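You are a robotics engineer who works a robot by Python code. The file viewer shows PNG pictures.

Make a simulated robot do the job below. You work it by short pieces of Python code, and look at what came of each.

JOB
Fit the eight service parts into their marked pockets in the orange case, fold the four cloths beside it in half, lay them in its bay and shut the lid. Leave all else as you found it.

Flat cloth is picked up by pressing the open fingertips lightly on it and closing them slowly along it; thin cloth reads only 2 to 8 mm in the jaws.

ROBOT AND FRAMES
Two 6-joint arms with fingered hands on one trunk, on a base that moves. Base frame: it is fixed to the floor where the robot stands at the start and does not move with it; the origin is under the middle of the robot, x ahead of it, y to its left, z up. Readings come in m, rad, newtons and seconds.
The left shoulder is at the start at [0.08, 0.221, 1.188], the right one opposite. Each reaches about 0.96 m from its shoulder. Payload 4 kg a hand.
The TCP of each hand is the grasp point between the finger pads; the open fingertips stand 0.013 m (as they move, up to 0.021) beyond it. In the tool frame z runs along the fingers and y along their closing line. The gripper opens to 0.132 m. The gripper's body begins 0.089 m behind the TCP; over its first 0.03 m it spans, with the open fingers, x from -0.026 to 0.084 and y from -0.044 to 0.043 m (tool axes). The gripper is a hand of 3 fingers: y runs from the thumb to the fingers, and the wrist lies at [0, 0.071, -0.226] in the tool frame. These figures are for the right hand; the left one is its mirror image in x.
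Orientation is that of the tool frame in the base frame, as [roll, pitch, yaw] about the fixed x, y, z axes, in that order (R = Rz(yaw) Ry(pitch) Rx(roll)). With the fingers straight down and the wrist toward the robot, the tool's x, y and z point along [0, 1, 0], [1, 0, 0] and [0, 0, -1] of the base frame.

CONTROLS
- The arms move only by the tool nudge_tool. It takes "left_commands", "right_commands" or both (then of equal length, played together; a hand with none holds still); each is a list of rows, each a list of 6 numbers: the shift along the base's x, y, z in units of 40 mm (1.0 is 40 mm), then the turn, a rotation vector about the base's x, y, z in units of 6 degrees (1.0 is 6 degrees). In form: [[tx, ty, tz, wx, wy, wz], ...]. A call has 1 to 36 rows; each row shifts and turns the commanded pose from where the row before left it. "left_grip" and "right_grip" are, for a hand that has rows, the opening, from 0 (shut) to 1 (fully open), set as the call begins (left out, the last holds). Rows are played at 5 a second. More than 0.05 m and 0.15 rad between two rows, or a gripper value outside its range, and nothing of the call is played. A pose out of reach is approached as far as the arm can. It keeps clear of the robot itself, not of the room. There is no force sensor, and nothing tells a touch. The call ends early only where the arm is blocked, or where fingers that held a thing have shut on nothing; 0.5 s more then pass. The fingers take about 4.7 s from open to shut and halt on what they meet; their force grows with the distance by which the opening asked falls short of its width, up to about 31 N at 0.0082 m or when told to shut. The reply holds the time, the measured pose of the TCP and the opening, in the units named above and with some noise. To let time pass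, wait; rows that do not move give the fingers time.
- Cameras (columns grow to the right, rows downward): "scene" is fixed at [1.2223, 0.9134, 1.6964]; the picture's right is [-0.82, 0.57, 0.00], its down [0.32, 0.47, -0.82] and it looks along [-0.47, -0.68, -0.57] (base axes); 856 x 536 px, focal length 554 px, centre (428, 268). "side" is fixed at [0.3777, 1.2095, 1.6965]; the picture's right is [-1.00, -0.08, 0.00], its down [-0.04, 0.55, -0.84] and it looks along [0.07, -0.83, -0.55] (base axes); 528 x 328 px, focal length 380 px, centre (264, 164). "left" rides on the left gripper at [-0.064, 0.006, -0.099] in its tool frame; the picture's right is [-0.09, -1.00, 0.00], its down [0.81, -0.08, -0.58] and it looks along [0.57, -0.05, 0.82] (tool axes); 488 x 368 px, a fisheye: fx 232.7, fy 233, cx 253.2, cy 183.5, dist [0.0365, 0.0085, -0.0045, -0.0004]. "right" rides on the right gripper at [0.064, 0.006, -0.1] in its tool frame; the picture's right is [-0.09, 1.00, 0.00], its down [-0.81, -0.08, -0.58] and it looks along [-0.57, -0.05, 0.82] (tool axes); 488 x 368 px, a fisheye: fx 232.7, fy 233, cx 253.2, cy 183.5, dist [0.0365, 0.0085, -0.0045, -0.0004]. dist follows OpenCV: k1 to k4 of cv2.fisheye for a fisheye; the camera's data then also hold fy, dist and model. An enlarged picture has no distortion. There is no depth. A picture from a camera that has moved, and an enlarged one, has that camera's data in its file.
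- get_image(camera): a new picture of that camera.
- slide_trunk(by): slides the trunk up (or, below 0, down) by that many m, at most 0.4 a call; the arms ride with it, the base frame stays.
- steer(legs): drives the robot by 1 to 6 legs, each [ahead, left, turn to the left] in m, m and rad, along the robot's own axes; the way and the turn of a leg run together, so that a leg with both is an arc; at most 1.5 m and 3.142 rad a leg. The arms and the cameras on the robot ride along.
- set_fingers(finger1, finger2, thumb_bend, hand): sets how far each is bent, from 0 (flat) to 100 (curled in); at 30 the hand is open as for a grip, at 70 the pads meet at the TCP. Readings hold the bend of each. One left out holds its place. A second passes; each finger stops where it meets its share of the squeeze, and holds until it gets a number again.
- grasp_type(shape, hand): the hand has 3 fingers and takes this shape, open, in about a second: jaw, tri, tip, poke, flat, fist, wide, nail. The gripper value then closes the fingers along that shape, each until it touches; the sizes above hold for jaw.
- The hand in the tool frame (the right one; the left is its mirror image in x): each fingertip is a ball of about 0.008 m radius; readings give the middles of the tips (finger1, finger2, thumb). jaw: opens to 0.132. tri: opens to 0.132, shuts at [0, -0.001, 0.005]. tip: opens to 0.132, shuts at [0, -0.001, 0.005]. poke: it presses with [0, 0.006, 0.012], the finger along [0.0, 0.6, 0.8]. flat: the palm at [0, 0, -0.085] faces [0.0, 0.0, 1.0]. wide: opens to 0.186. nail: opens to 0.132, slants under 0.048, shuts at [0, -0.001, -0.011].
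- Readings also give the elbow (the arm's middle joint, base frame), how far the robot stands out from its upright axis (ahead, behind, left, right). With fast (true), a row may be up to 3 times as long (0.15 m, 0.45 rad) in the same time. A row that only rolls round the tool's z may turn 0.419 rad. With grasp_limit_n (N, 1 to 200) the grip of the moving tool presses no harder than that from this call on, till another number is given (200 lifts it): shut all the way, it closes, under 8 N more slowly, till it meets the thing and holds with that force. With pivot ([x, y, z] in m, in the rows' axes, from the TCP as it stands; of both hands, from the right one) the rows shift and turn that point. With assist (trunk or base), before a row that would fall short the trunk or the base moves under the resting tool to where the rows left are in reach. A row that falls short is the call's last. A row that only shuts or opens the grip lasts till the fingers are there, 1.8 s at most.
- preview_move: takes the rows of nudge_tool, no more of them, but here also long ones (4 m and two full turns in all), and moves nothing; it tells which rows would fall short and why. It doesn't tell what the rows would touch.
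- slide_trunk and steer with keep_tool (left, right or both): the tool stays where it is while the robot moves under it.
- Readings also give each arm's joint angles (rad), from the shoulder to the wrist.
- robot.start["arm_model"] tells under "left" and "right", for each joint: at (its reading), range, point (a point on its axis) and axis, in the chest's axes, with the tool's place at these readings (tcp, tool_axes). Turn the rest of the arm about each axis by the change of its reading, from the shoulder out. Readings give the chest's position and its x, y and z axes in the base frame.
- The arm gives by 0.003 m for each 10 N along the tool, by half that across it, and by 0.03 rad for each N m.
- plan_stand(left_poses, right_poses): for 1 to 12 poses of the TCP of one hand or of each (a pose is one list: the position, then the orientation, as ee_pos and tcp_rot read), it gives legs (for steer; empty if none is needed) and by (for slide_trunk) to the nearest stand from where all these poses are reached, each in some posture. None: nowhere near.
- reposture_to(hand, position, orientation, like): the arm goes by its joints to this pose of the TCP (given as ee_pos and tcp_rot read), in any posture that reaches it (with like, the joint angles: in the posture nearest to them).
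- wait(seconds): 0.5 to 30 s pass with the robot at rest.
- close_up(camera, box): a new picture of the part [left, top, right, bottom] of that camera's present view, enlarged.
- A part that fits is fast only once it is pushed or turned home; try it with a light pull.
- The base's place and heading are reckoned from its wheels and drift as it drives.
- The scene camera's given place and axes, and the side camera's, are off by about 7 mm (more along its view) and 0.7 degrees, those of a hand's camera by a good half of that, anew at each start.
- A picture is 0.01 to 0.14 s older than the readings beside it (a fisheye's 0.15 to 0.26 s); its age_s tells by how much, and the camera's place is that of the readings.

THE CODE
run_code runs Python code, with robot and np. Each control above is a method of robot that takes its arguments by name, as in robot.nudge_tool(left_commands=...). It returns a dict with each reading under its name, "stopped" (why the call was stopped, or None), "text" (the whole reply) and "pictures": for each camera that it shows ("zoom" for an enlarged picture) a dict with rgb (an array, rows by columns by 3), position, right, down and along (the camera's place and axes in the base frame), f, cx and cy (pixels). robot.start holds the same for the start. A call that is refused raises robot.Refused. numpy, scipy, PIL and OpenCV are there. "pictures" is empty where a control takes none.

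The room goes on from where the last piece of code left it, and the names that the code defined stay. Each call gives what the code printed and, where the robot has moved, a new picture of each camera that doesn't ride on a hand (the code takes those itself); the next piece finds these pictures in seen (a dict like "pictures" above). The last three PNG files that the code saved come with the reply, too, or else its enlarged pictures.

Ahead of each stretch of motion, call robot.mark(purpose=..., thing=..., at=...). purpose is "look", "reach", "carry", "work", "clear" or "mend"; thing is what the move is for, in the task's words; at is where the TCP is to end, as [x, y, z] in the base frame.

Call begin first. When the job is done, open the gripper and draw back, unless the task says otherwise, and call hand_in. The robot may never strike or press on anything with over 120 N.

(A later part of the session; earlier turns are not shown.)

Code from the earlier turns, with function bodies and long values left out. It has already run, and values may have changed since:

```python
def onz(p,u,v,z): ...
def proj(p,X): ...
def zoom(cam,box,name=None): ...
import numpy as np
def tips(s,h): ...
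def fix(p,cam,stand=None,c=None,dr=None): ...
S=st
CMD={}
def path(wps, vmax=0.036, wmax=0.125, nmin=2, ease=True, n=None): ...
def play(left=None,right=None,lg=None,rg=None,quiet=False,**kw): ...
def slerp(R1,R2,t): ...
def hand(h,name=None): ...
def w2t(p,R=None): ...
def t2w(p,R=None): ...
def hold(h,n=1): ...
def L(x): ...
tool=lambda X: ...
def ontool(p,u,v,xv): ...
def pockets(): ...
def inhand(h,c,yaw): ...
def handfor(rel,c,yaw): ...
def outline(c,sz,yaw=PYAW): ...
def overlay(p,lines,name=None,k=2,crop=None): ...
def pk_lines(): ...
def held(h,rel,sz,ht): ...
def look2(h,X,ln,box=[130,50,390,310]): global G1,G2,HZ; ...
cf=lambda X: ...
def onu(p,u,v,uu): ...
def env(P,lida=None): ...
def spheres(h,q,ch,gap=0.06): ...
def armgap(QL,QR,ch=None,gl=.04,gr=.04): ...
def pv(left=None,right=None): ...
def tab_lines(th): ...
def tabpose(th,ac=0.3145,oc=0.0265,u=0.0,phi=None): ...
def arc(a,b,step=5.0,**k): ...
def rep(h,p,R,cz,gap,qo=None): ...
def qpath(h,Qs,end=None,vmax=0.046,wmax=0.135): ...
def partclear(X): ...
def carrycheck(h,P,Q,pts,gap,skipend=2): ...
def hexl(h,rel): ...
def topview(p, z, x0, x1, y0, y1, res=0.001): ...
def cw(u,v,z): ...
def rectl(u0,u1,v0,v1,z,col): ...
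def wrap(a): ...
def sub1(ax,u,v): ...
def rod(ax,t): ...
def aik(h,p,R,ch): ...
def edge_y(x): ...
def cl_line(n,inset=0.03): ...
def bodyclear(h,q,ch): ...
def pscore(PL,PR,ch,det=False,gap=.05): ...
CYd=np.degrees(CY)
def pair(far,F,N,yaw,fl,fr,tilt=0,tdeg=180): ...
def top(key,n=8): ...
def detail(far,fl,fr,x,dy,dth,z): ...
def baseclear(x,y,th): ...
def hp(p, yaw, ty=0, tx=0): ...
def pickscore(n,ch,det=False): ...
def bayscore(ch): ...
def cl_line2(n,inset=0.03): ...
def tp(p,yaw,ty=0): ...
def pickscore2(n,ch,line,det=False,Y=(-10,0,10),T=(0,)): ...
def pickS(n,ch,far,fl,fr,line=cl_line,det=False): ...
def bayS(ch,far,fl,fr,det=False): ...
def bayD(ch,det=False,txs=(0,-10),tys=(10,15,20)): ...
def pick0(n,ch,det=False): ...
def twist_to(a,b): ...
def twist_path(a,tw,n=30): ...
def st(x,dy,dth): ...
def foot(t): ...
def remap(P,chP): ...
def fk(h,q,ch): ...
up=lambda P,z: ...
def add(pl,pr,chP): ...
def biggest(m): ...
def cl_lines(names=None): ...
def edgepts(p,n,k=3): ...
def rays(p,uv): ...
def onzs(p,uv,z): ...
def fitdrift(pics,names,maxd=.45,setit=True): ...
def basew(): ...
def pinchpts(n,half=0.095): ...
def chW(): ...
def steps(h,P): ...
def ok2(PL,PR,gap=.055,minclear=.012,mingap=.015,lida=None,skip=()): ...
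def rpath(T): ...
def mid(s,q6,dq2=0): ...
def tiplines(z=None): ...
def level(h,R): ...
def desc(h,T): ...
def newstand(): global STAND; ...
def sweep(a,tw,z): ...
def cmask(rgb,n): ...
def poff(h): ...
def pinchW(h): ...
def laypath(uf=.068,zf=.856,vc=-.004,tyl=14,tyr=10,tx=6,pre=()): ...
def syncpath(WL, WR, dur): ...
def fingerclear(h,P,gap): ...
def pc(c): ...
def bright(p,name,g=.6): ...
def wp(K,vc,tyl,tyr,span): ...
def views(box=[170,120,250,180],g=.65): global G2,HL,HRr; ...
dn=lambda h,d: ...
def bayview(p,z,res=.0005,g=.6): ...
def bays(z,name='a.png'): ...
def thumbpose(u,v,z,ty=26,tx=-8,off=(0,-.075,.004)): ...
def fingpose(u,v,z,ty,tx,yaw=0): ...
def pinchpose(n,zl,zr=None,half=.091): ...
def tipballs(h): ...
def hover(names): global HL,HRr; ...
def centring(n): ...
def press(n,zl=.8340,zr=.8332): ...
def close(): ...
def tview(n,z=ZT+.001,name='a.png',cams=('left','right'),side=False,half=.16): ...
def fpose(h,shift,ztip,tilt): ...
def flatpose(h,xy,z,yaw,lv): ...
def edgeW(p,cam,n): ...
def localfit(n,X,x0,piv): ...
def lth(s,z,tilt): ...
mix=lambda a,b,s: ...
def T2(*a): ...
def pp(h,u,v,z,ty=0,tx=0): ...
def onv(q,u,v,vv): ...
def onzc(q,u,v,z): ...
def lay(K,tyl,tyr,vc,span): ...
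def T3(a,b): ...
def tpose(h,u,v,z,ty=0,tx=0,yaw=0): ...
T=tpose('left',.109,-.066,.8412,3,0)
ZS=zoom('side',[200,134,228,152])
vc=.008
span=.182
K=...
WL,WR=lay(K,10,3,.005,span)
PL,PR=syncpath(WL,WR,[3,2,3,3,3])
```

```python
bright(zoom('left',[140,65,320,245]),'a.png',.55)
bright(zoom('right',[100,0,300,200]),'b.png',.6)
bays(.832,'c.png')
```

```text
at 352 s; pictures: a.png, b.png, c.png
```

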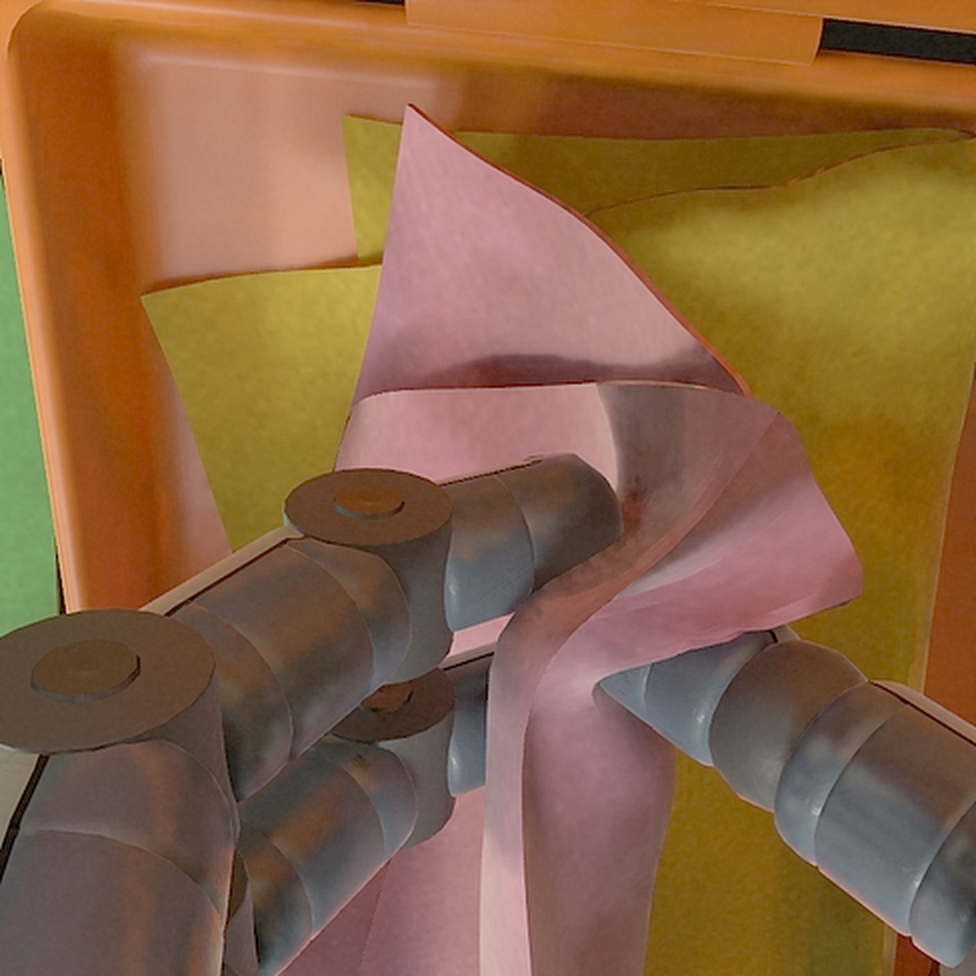

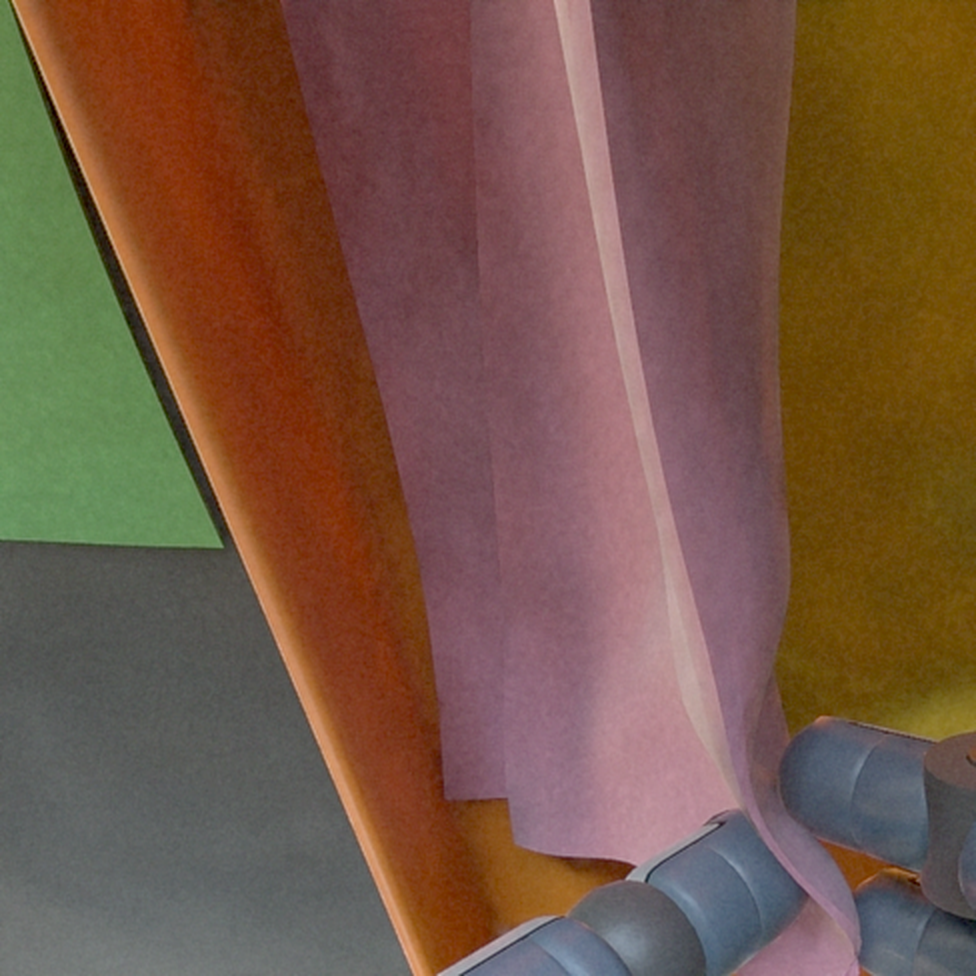

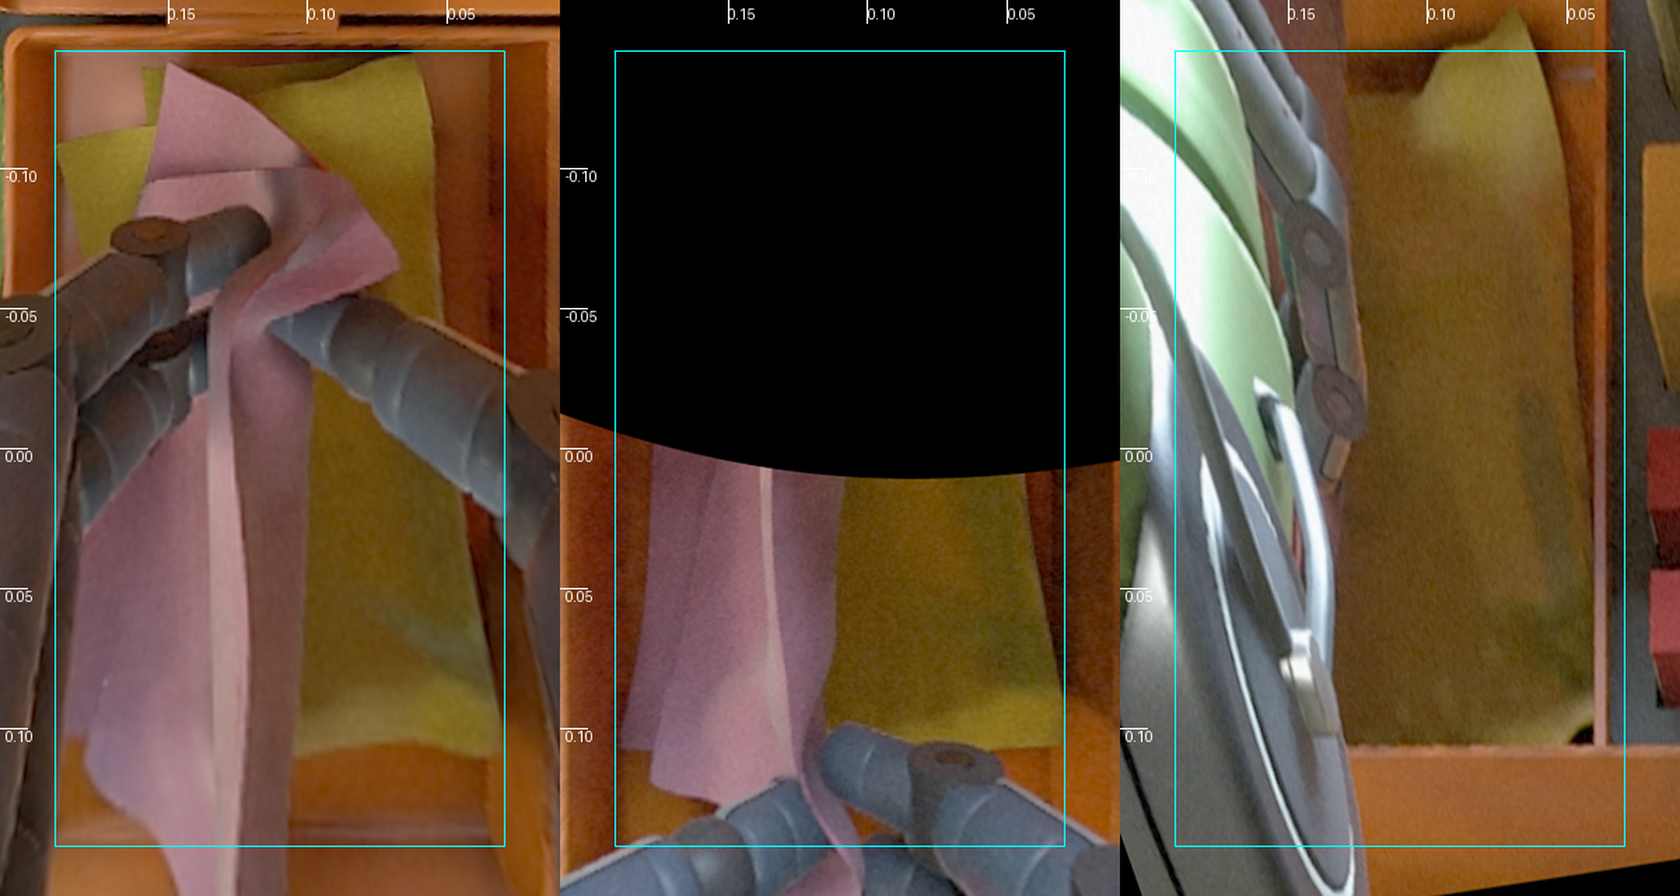

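```python
K=[(.096,.879,5,0,-.001),(.079,.858,5,-.003,0)]
WL,WR=lay(K,10,3,.003,span);PL,PR=syncpath(WL,WR,[3,3])
ok2(PL,PR,gap=.025,mingap=.012,minclear=.005)
print(fingerclear('left',PL,.025),fingerclear('right',PR,.025))
robot.mark(purpose='carry',thing='pink cloth',at=L(PL[-1][0]))
play(PL,PR)
views()
```

```text
left 6 rows; ik err 0.0000; max dq 0.06; margin 0.90 j6 @0 {'lid': (0.038, 'cam', 0)} end q [-0.51  0.5   0.    0.98  0.64 -0.94  1.92]
right 6 rows; ik err 0.0001; max dq 0.03; margin 0.27 j6 @0 {} end q [-0.05 -0.1   0.    1.82  0.62 -1.71  1.56]
arm gap (0.032, 'palm', 'cam', 5) body 0.099 steps [0.013 0.006] [0.012 0.006]
(0.0124, 'divider', 5) (0.0153, 'divider', 5)
t 353.1 left [ 0.6845 -0.254   0.861 ] err mm [0.5 0.5 0.8] deg [ 0.02 -0.15 -0.03] gap 0.0069 q [-0.515  0.489  0.     1.011  0.634 -0.953  1.927] chest z 1.4535
t 353.1 right [ 0.709  -0.0741  0.8604] err mm [ 0.1 -0.1 -0.6] deg [ 0.17 -0.28  0.22] gap 0.0067 q [-0.051 -0.103  0.     1.827  0.625 -1.71   1.553] chest z 1.4535
at 353 s; pictures: scene, side, a.png, b.png, c.png
```

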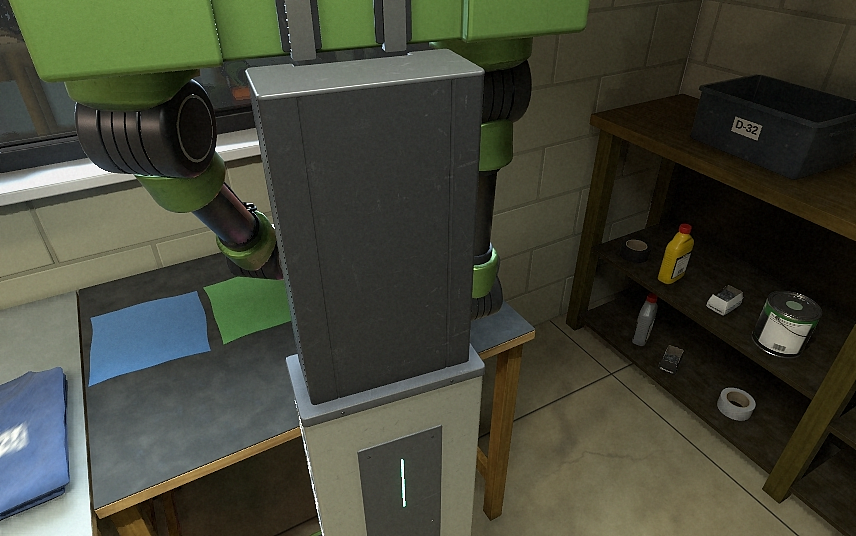

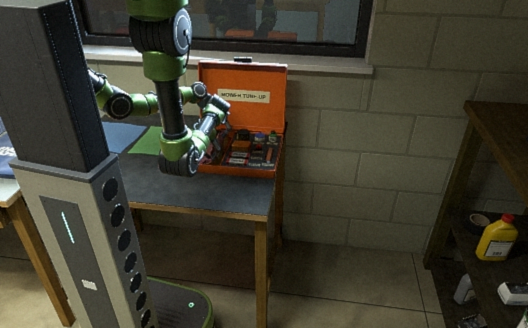

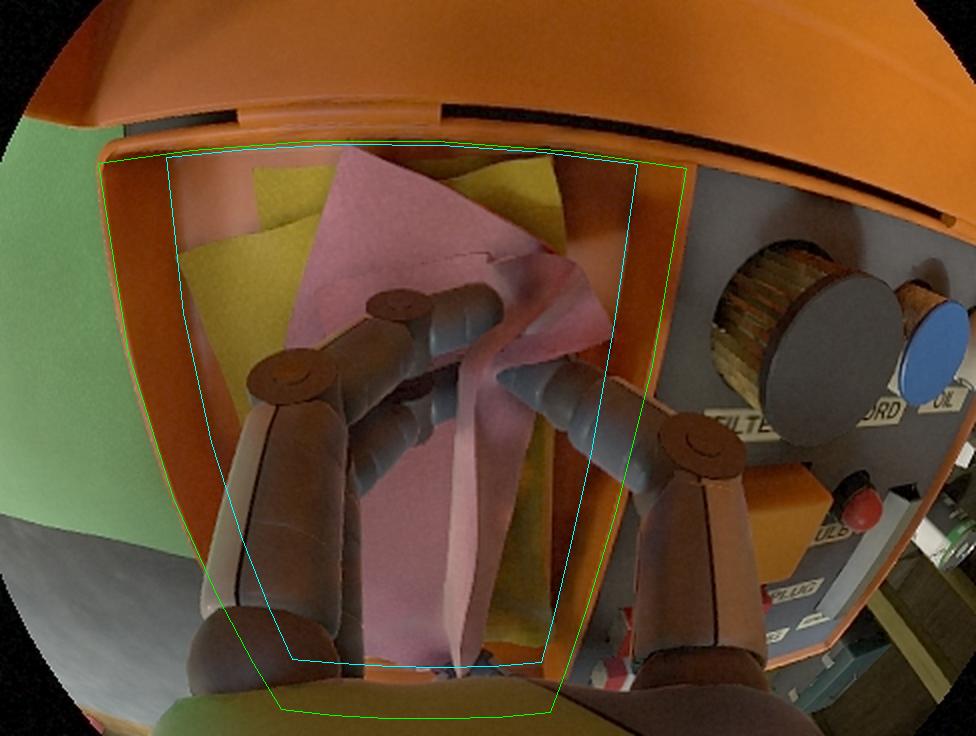

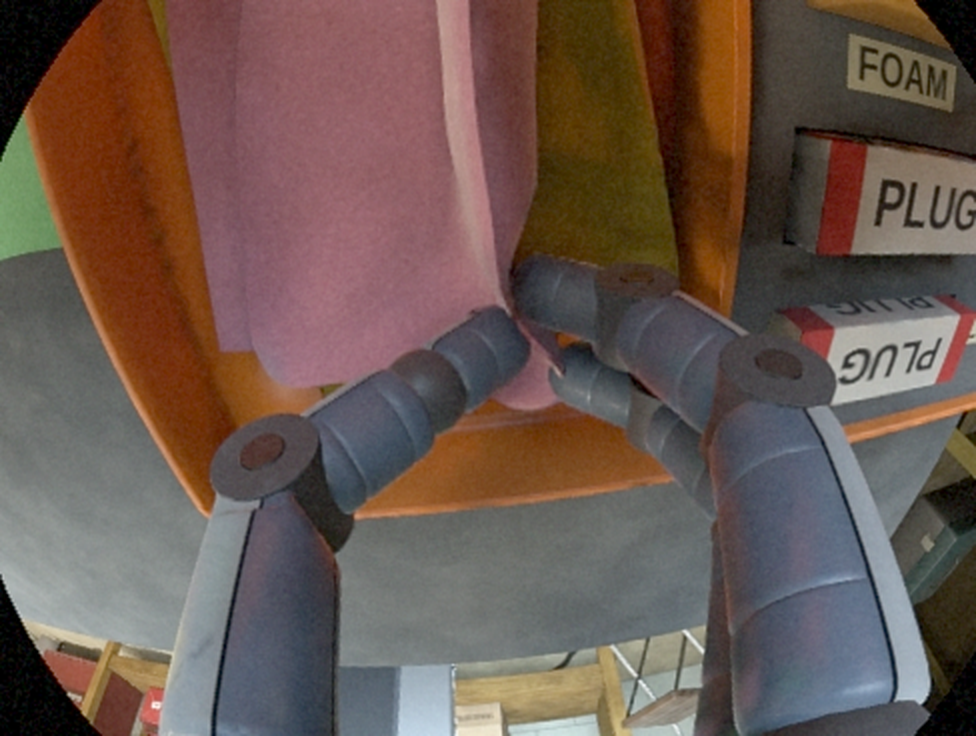

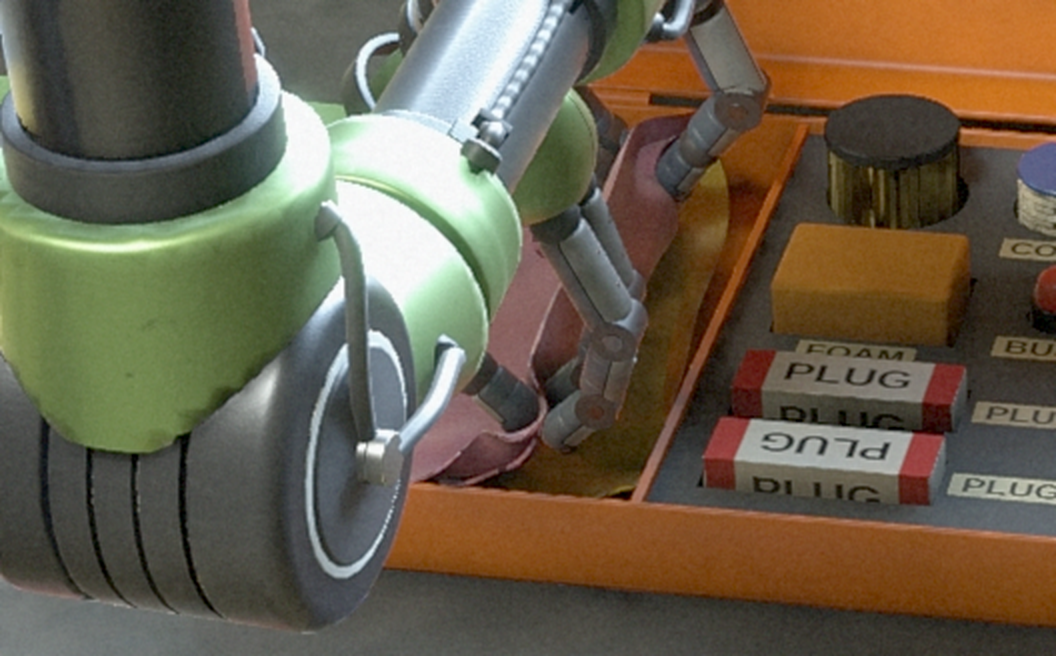

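```python
bright(zoom('left',[130,60,320,250]),'a.png',.55)
bays(.832,'c.png')
```

```text
at 353 s; pictures: a.png, c.png
```

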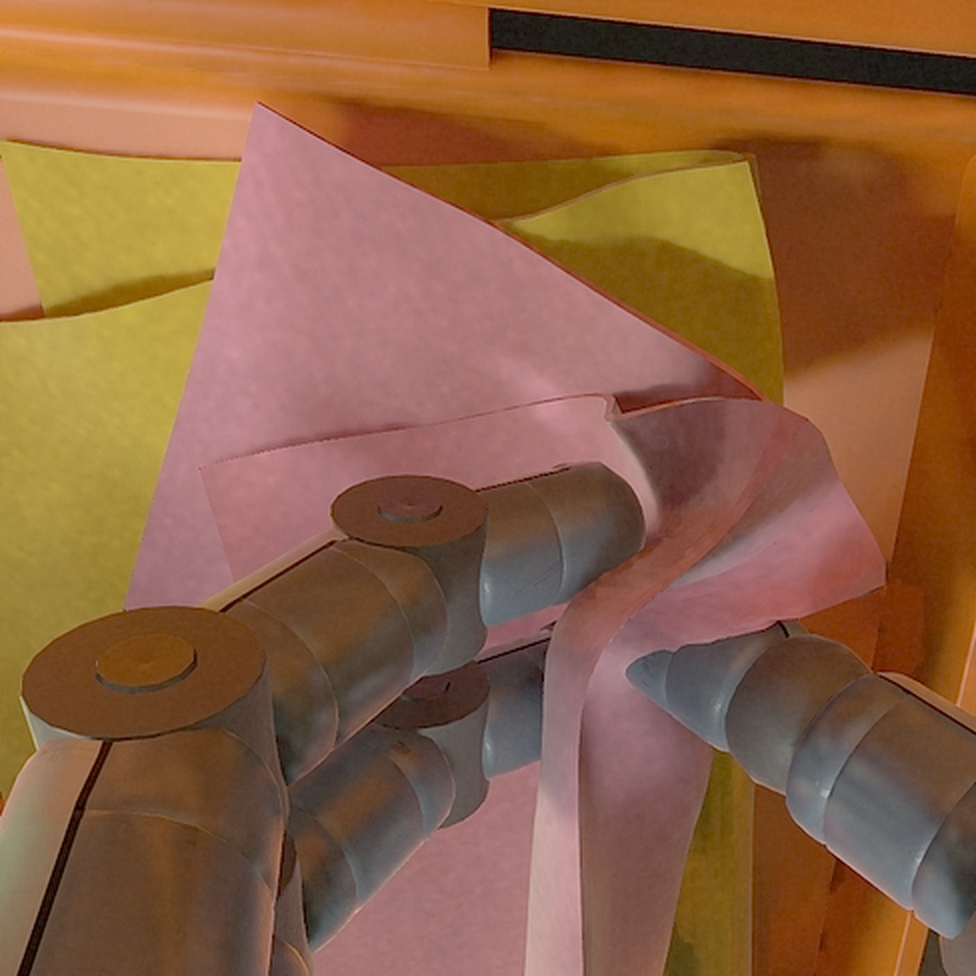

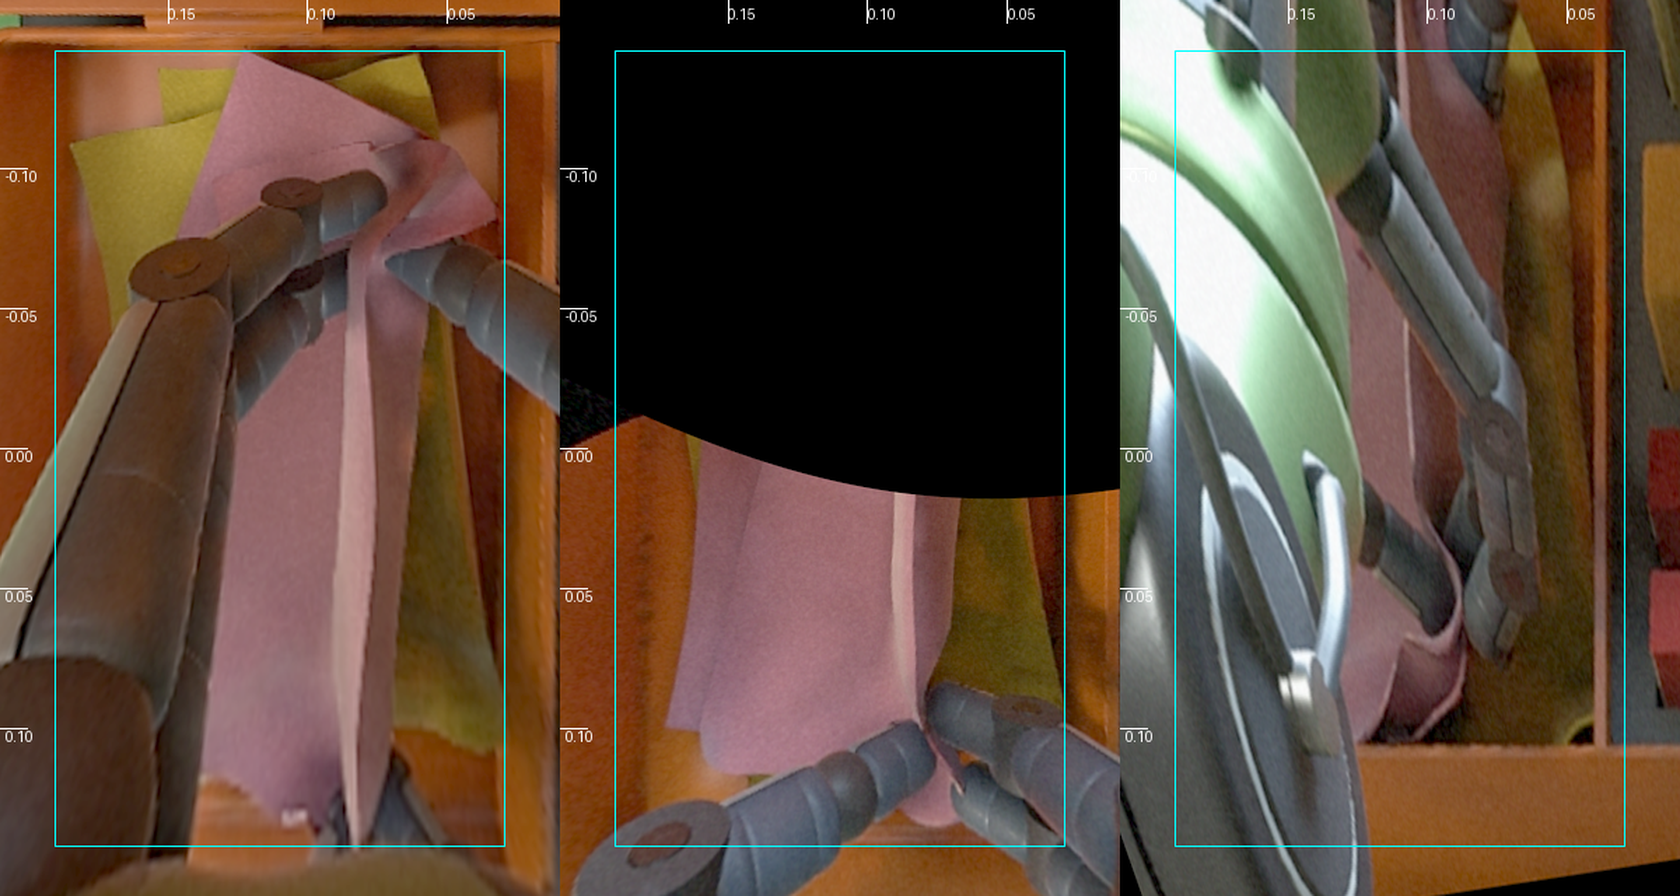

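```python
K=[(.079,.859,5,-.003,0),(.076,.875,5,-.003,0),(.085,.91,4,0,0),(.11,.945,2,0,0)]
WL,WR=lay(K,10,3,.003,span);PL,PR=syncpath(WL,WR,[3,2,2,3])
ok2(PL,PR,gap=.03,mingap=.012,minclear=.005)
print(fingerclear('left',PL,.03),fingerclear('right',PR,.03))
robot.mark(purpose='clear',thing='pink cloth',at=L(PL[-1][0]))
play(PL,PR,lg=.03/.132,rg=.03/.132)
views();bays(.834,'c.png')
```

```text
left 10 rows; ik err 0.0001; max dq 0.08; margin 0.77 j6 @9 {'lid': (0.042, 'tip', 3)} end q [-0.48  0.44  0.    1.35  0.52 -1.24  2.1 ]
right 10 rows; ik err 0.0001; max dq 0.05; margin 0.14 j6 @9 {} end q [-0.11 -0.06  0.    2.04  0.7  -1.87  1.77]
arm gap (0.032, 'palm', 'cam', 9) body 0.099 steps [0.02  0.012] [0.019 0.012]
(0.0116, 'divider', 0) (0.0142, 'divider', 0)
t 356.2 left [ 0.7187 -0.2571  0.9474] err mm [1.  0.3 0.2] deg [-0.07  0.16  0.31] gap 0.0301 q [-0.483  0.429  0.     1.367  0.511 -1.237  2.107] chest z 1.4535
t 356.2 right [ 0.7397 -0.0773  0.9483] err mm [ 0.1 -0.7  0. ] deg [-0.21  0.   -0.02] gap 0.0301 q [-0.11  -0.07   0.     2.046  0.7   -1.864  1.765] chest z 1.4535
at 356 s; pictures: scene, side, a.png, b.png, c.png
```

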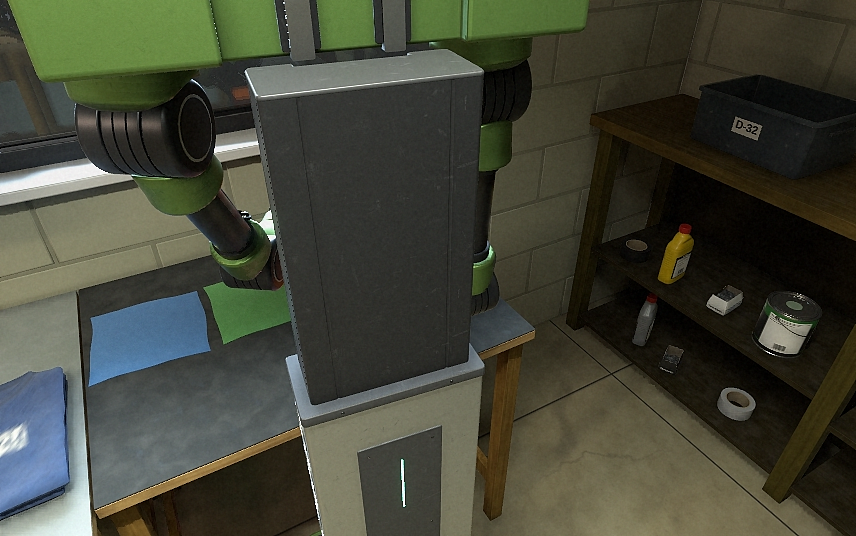

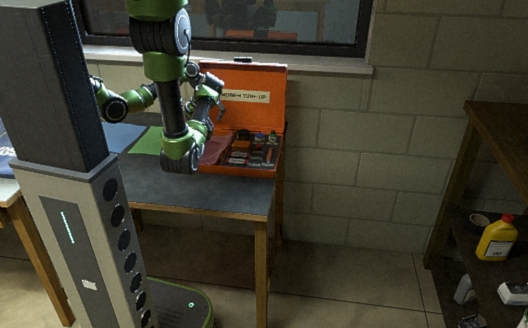

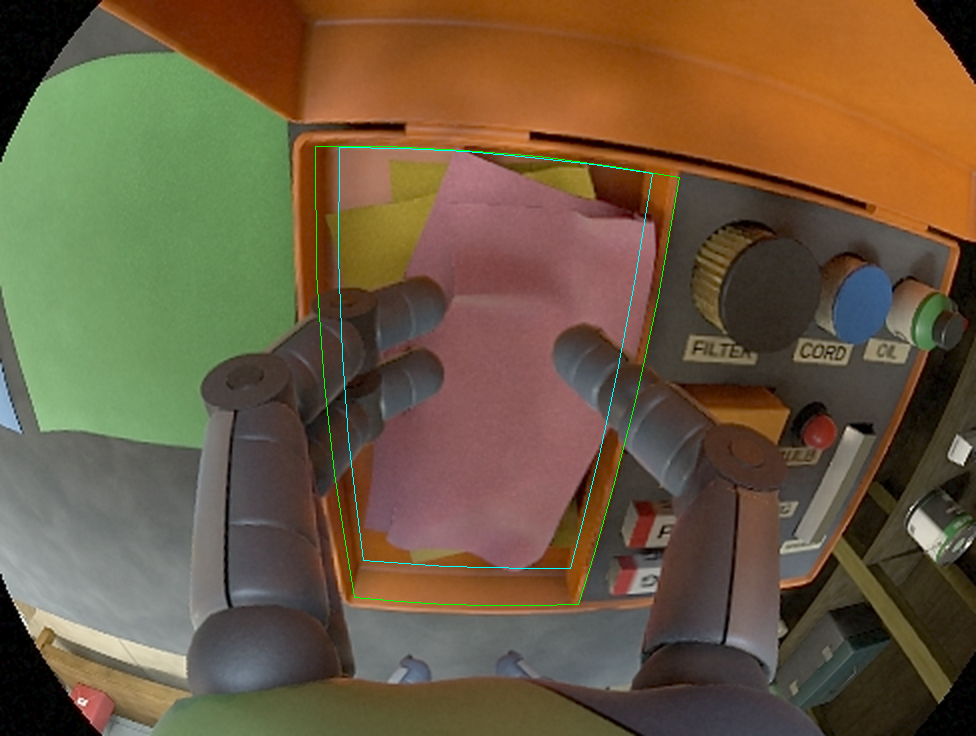

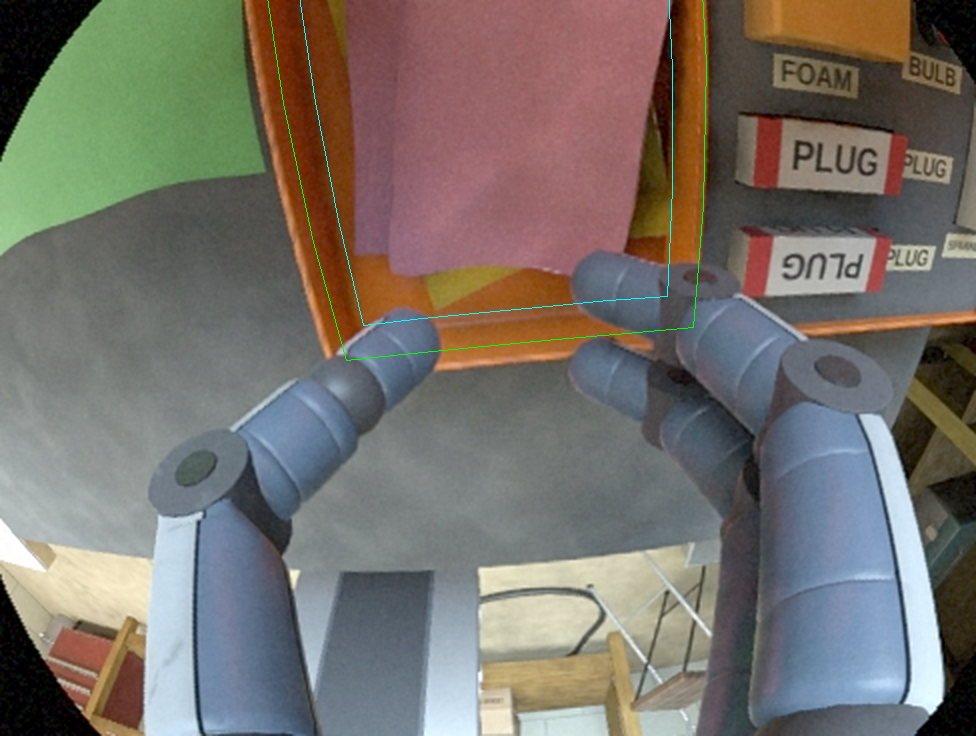

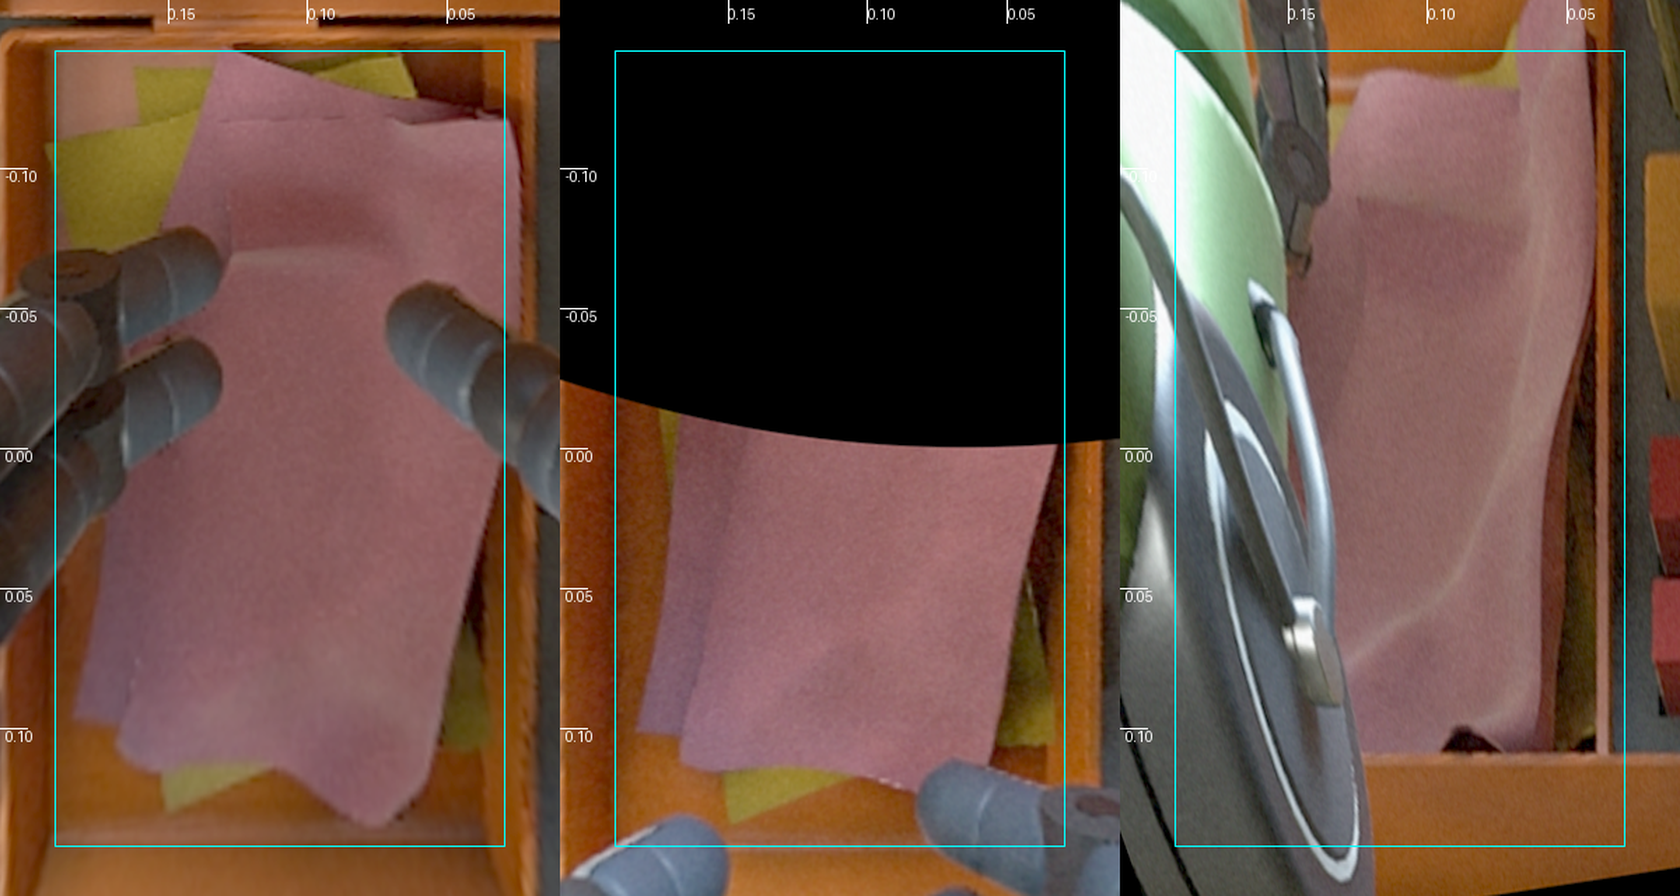

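```python
ZS=zoom('side',[196,132,236,168]);bright(ZS,'a.png',.55);qs=fix(ZS,'side')
ZL=zoom('left',[190,60,350,200]);bright(ZL,'b.png',.55);qz=fix(ZL,'left')
ZR=zoom('right',[150,30,350,190]);bright(ZR,'c.png',.7);qr=fix(ZR,'right')
```

```text
at 356 s; pictures: a.png, b.png, c.png
```

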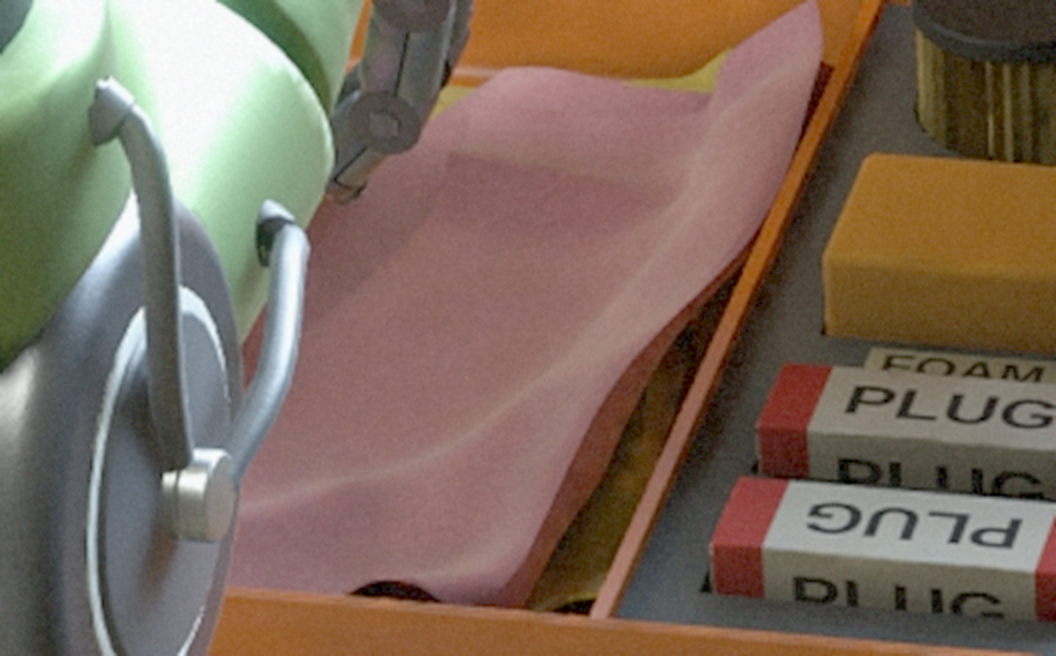

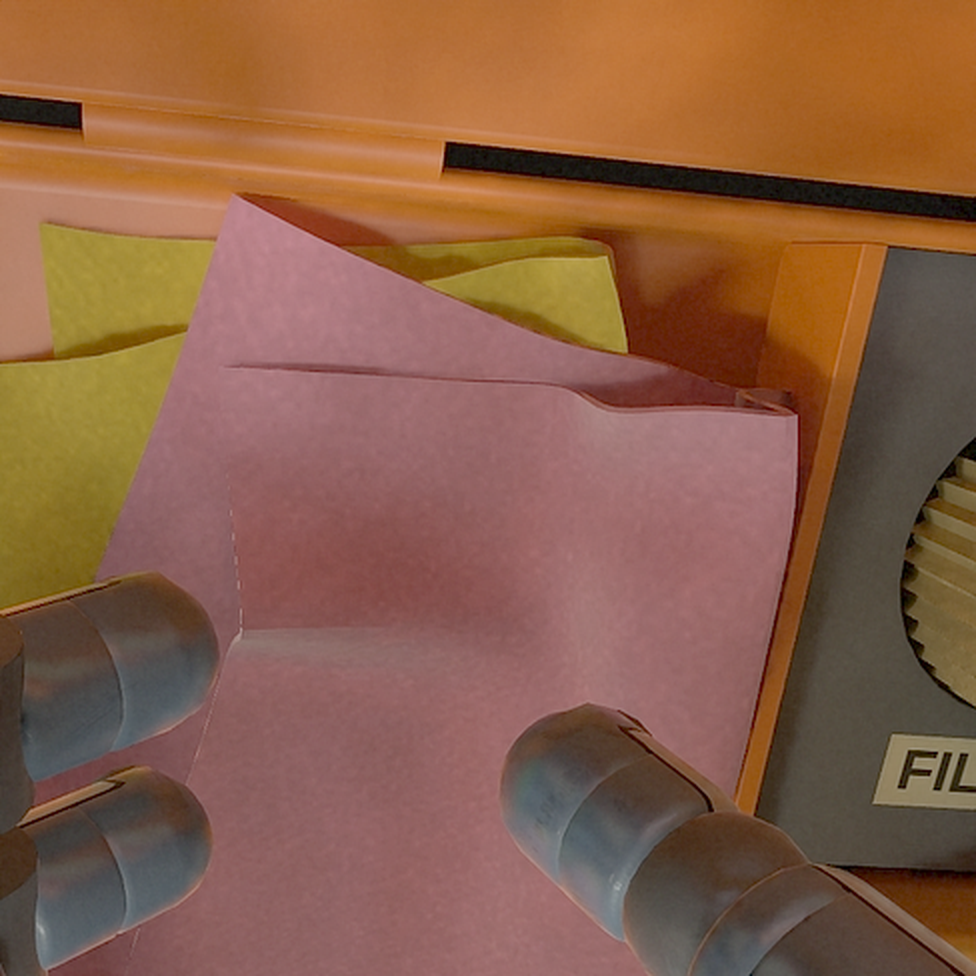

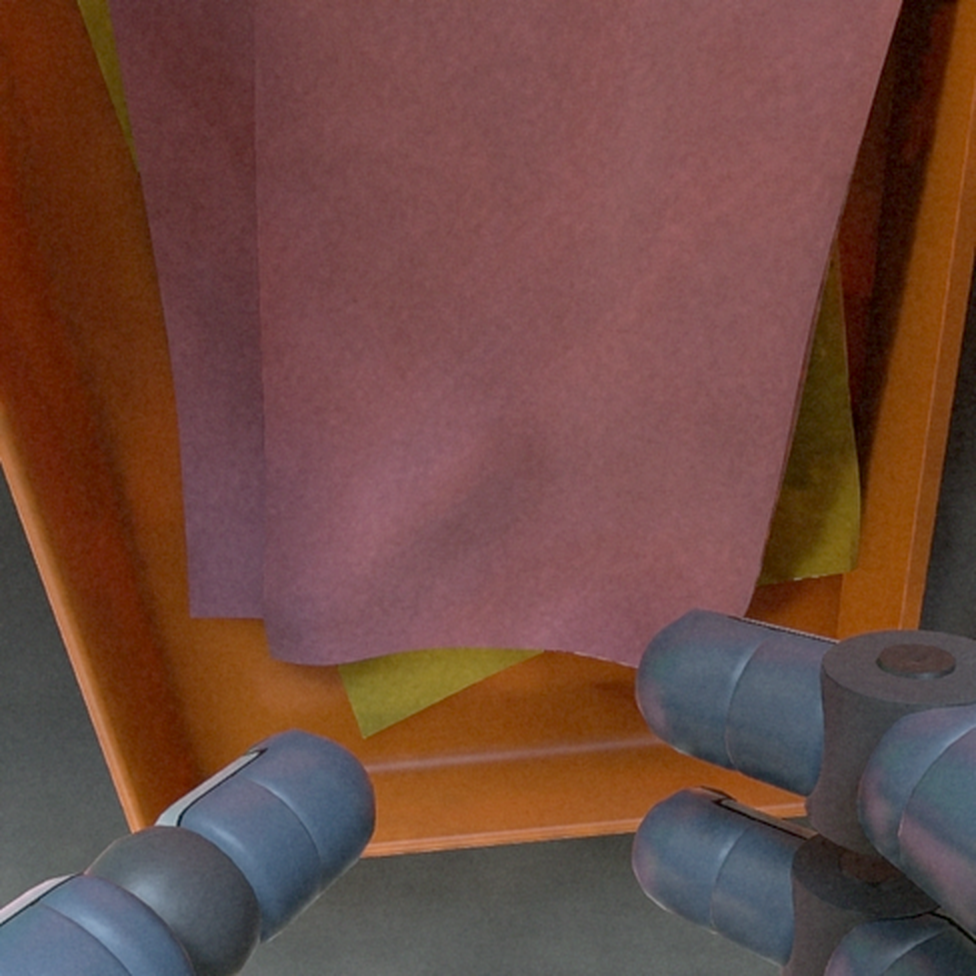

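```python
ZS=zoom('side',[200,126,236,150]);bright(ZS,'a.png',.55);qs=fix(ZS,'side')
for z in(.845,.855,.865,.875):
    X=onz(qz,797/2,413/2,z);print(z,np.round(cf(X),3),np.round(proj(qs,[X])[0]*2))
    X=onz(qz,240/2,633/2,z-.01);print('   ruck',np.round(cf(X),3),np.round(proj(qs,[X])[0]*2))
```

```text
0.845 [ 0.033 -0.119  0.845] [937. 291.]
   ruck [ 0.127 -0.07   0.835] [319. 446.]
0.855 [ 0.037 -0.119  0.855] [913. 234.]
   ruck [ 0.126 -0.073  0.845] [321. 385.]
0.865 [ 0.041 -0.12   0.865] [888. 177.]
   ruck [ 0.126 -0.076  0.855] [323. 323.]
0.875 [ 0.045 -0.121  0.875] [863. 120.]
   ruck [ 0.126 -0.079  0.865] [325. 261.]
at 356 s; pictures: a.png
```

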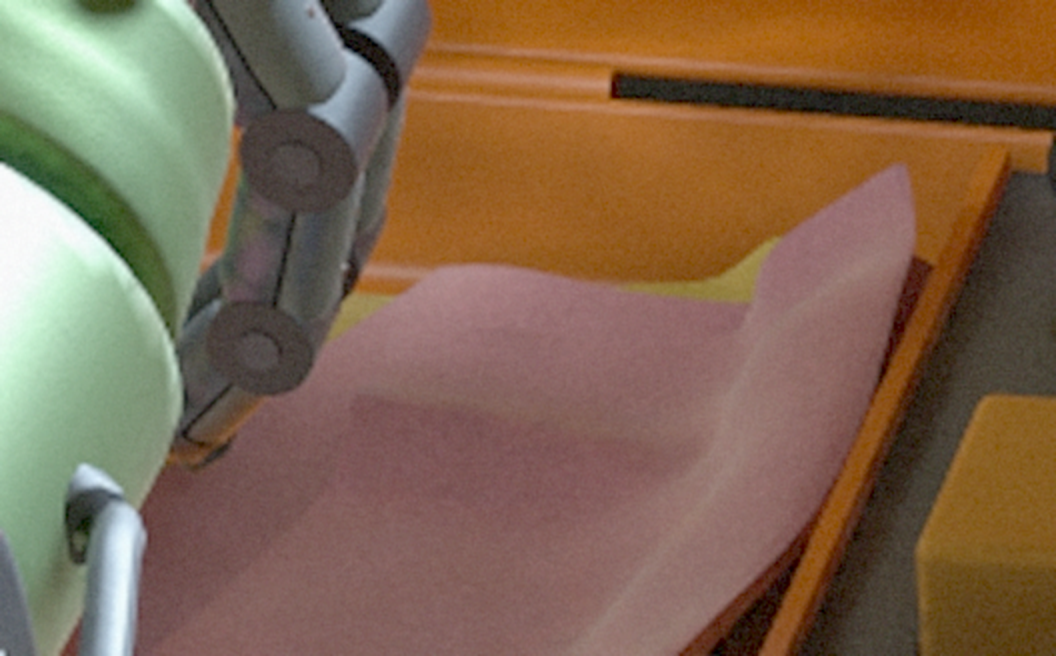

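```python
def thumb2(u,v,z,gap,ty,tx,yaw=0):
    X,R=hp(cw(u,v,z),CYd+yaw,ty,tx);return w2t(X-R@np.array([0,-(gap/2+.009),.0037]),R)
for gap,ty,tx in((.132,26,-10),(.132,18,-10),(.10,18,-12),(.10,24,-12),(.09,20,-16)):
  for rb in(0,.05):
    T0=thumb2(.139,-.082,.8395,gap,ty,tx);T1=thumb2(.166,-.08,.8395,gap,ty,tx)
    PL=path([CMD['left'],up(T0,.06),T0,T1]);PR=path([CMD['right'],pp('right',.13,.094+rb,.955,3,0)],n=len(PL))
    print('---',gap,ty,tx,rb)
    try: ok2(PL,PR,gap=gap,mingap=.005,minclear=0)
    except AssertionError as e: print('X',str(e)[:200])
    print(fingerclear('left',PL,gap))
```

```text
--- 0.132 26 -10 0
left 8 rows; ik err 0.0000; max dq 0.10; margin 0.75 j6 @1 {'case': (0.05, 'palm', 6), 'lid': (0.036, 'cam', 0)} end q [-0.43  0.12  0.    1.5   0.26 -0.99  1.95]
right 8 rows; ik err 0.0000; max dq 0.01; margin 0.14 j6 @7 {} end q [-0.12 -0.06  0.    2.05  0.74 -1.87  1.8 ]
arm gap (0.025, 'palm', 'cam', 1) body 0.108 steps [0.032 0.11 ] [0.003 0.005]
(0.0094, 'outer', 7)
--- 0.132 26 -10 0.05
left 8 rows; ik err 0.0000; max dq 0.10; margin 0.75 j6 @1 {'case': (0.05, 'palm', 6), 'lid': (0.036, 'cam', 0)} end q [-0.43  0.12  0.    1.5   0.26 -0.99  1.95]
right 8 rows; ik err 0.0001; max dq 0.02; margin 0.14 j6 @3 {} end q [-0.12 -0.19  0.    2.18  0.74 -1.87  1.8 ]
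arm gap (0.031, 'palm', 'cam', 0) body 0.081 steps [0.032 0.11 ] [0.008 0.005]
(0.0094, 'outer', 7)
--- 0.132 18 -10 0
left 8 rows; ik err 0.0000; max dq 0.09; margin 0.70 j6 @2 {'case': (0.057, 'palm', 6), 'lid': (0.034, 'cam', 0)} end q [-0.39  0.19  0.    1.44  0.33 -1.13  1.96]
right 8 rows; ik err 0.0000; max dq 0.01; margin 0.14 j6 @7 {} end q [-0.12 -0.06  0.    2.05  0.74 -1.87  1.8 ]
arm gap (0.029, 'palm', 'cam', 0) body 0.108 steps [0.031 0.089] [0.003 0.005]
(0.0094, 'outer', 7)
--- 0.132 18 -10 0.05
left 8 rows; ik err 0.0000; max dq 0.09; margin 0.70 j6 @2 {'case': (0.057, 'palm', 6), 'lid': (0.034, 'cam', 0)} end q [-0.39  0.19  0.    1.44  0.33 -1.13  1.96]
right 8 rows; ik err 0.0001; max dq 0.02; margin 0.14 j6 @3 {} end q [-0.12 -0.19  0.    2.18  0.74 -1.87  1.8 ]
arm gap (0.034, 'palm', 'cam', 0) body 0.081 steps [0.031 0.089] [0.008 0.005]
(0.0094, 'outer', 7)
--- 0.1 18 -12 0
left 7 rows; ik err 0.0000; max dq 0.10; margin 0.72 j6 @1 {'case': (0.054, 'palm', 5), 'lid': (0.034, 'cam', 0)} end q [-0.44  0.23  0.    1.4   0.27 -1.12  2.02]
right 7 rows; ik err 0.0000; max dq 0.01; margin 0.14 j6 @6 {} end q [-0.12 -0.06  0.    2.05  0.74 -1.87  1.8 ]
arm gap (0.019, 'flange', 'cam', 3) body 0.108 steps [0.034 0.103] [0.003 0.006]
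(0.015, 'outer', 6)
--- 0.1 18 -12 0.05
left 7 rows; ik err 0.0000; max dq 0.10; margin 0.72 j6 @1 {'case': (0.054, 'palm', 5), 'lid': (0.034, 'cam', 0)} end q [-0.44  0.23  0.    1.4   0.27 -1.12  2.02]
right 7 rows; ik err 0.0001; max dq 0.03; margin 0.14 j6 @3 {} end q [-0.12 -0.19  0.    2.18  0.74 -1.87  1.8 ]
arm gap (0.033, 'palm', 'cam', 0) body 0.081 steps [0.034 0.103] [0.009 0.006]
(0.015, 'outer', 6)
--- 0.1 24 -12 0
left 8 rows; ik err 0.0000; max dq 0.11; margin 0.75 j6 @1 {'case': (0.049, 'palm', 6), 'lid': (0.036, 'cam', 0)} end q [-0.47  0.17  0.    1.44  0.21 -1.02  2.03]
right 8 rows; ik err 0.0000; max dq 0.01; margin 0.14 j6 @7 {} end q [-0.12 -0.06  0.    2.05  0.74 -1.87  1.8 ]
arm gap (0.01, 'flange', 'cam', 4) body 0.108 steps [0.03  0.104] [0.003 0.005]
(0.015, 'outer', 7)
--- 0.1 24 -12 0.05
left 8 rows; ik err 0.0000; max dq 0.11; margin 0.75 j6 @1 {'case': (0.049, 'palm', 6), 'lid': (0.036, 'cam', 0)} end q [-0.47  0.17  0.    1.44  0.21 -1.02  2.03]
right 8 rows; ik err 0.0001; max dq 0.02; margin 0.14 j6 @3 {} end q [-0.12 -0.19  0.    2.18  0.74 -1.87  1.8 ]
arm gap (0.029, 'flange', 'cam', 3) body 0.081 steps [0.03  0.104] [0.008 0.005]
(0.015, 'outer', 7)
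--- 0.09 20 -16 0
left 8 rows; ik err 0.0000; max dq 0.12; margin 0.72 j6 @2 {'case': (0.053, 'palm', 6), 'lid': (0.037, 'cam', 0)} end q [-0.49  0.24  0.    1.38  0.16 -1.11  2.1 ]
right 8 rows; ik err 0.0000; max dq 0.01; margin 0.14 j6 @7 {} end q [-0.12 -0.06  0.    2.05  0.74 -1.87  1.8 ]
arm gap (-0.001, 'wrist', 'cam', 5) body 0.108 steps [0.03  0.103] [0.003 0.005]
X 
(0.015, 'outer', 7)
--- 0.09 20 -16 0.05
left 8 rows; ik err 0.0000; max dq 0.12; margin 0.72 j6 @2 {'case': (0.053, 'palm', 6), 'lid': (0.037, 'cam', 0)} end q [-0.49  0.24  0.    1.38  0.16 -1.11  2.1 ]
right 8 rows; ik err 0.0001; max dq 0.02; margin 0.14 j6 @3 {} end q [-0.12 -0.19  0.    2.18  0.74 -1.87  1.8 ]
arm gap (0.021, 'wrist', 'cam', 5) body 0.081 steps [0.03  0.103] [0.008 0.005]
(0.015, 'outer', 7)
at 356 s; pictures: scene, side
```

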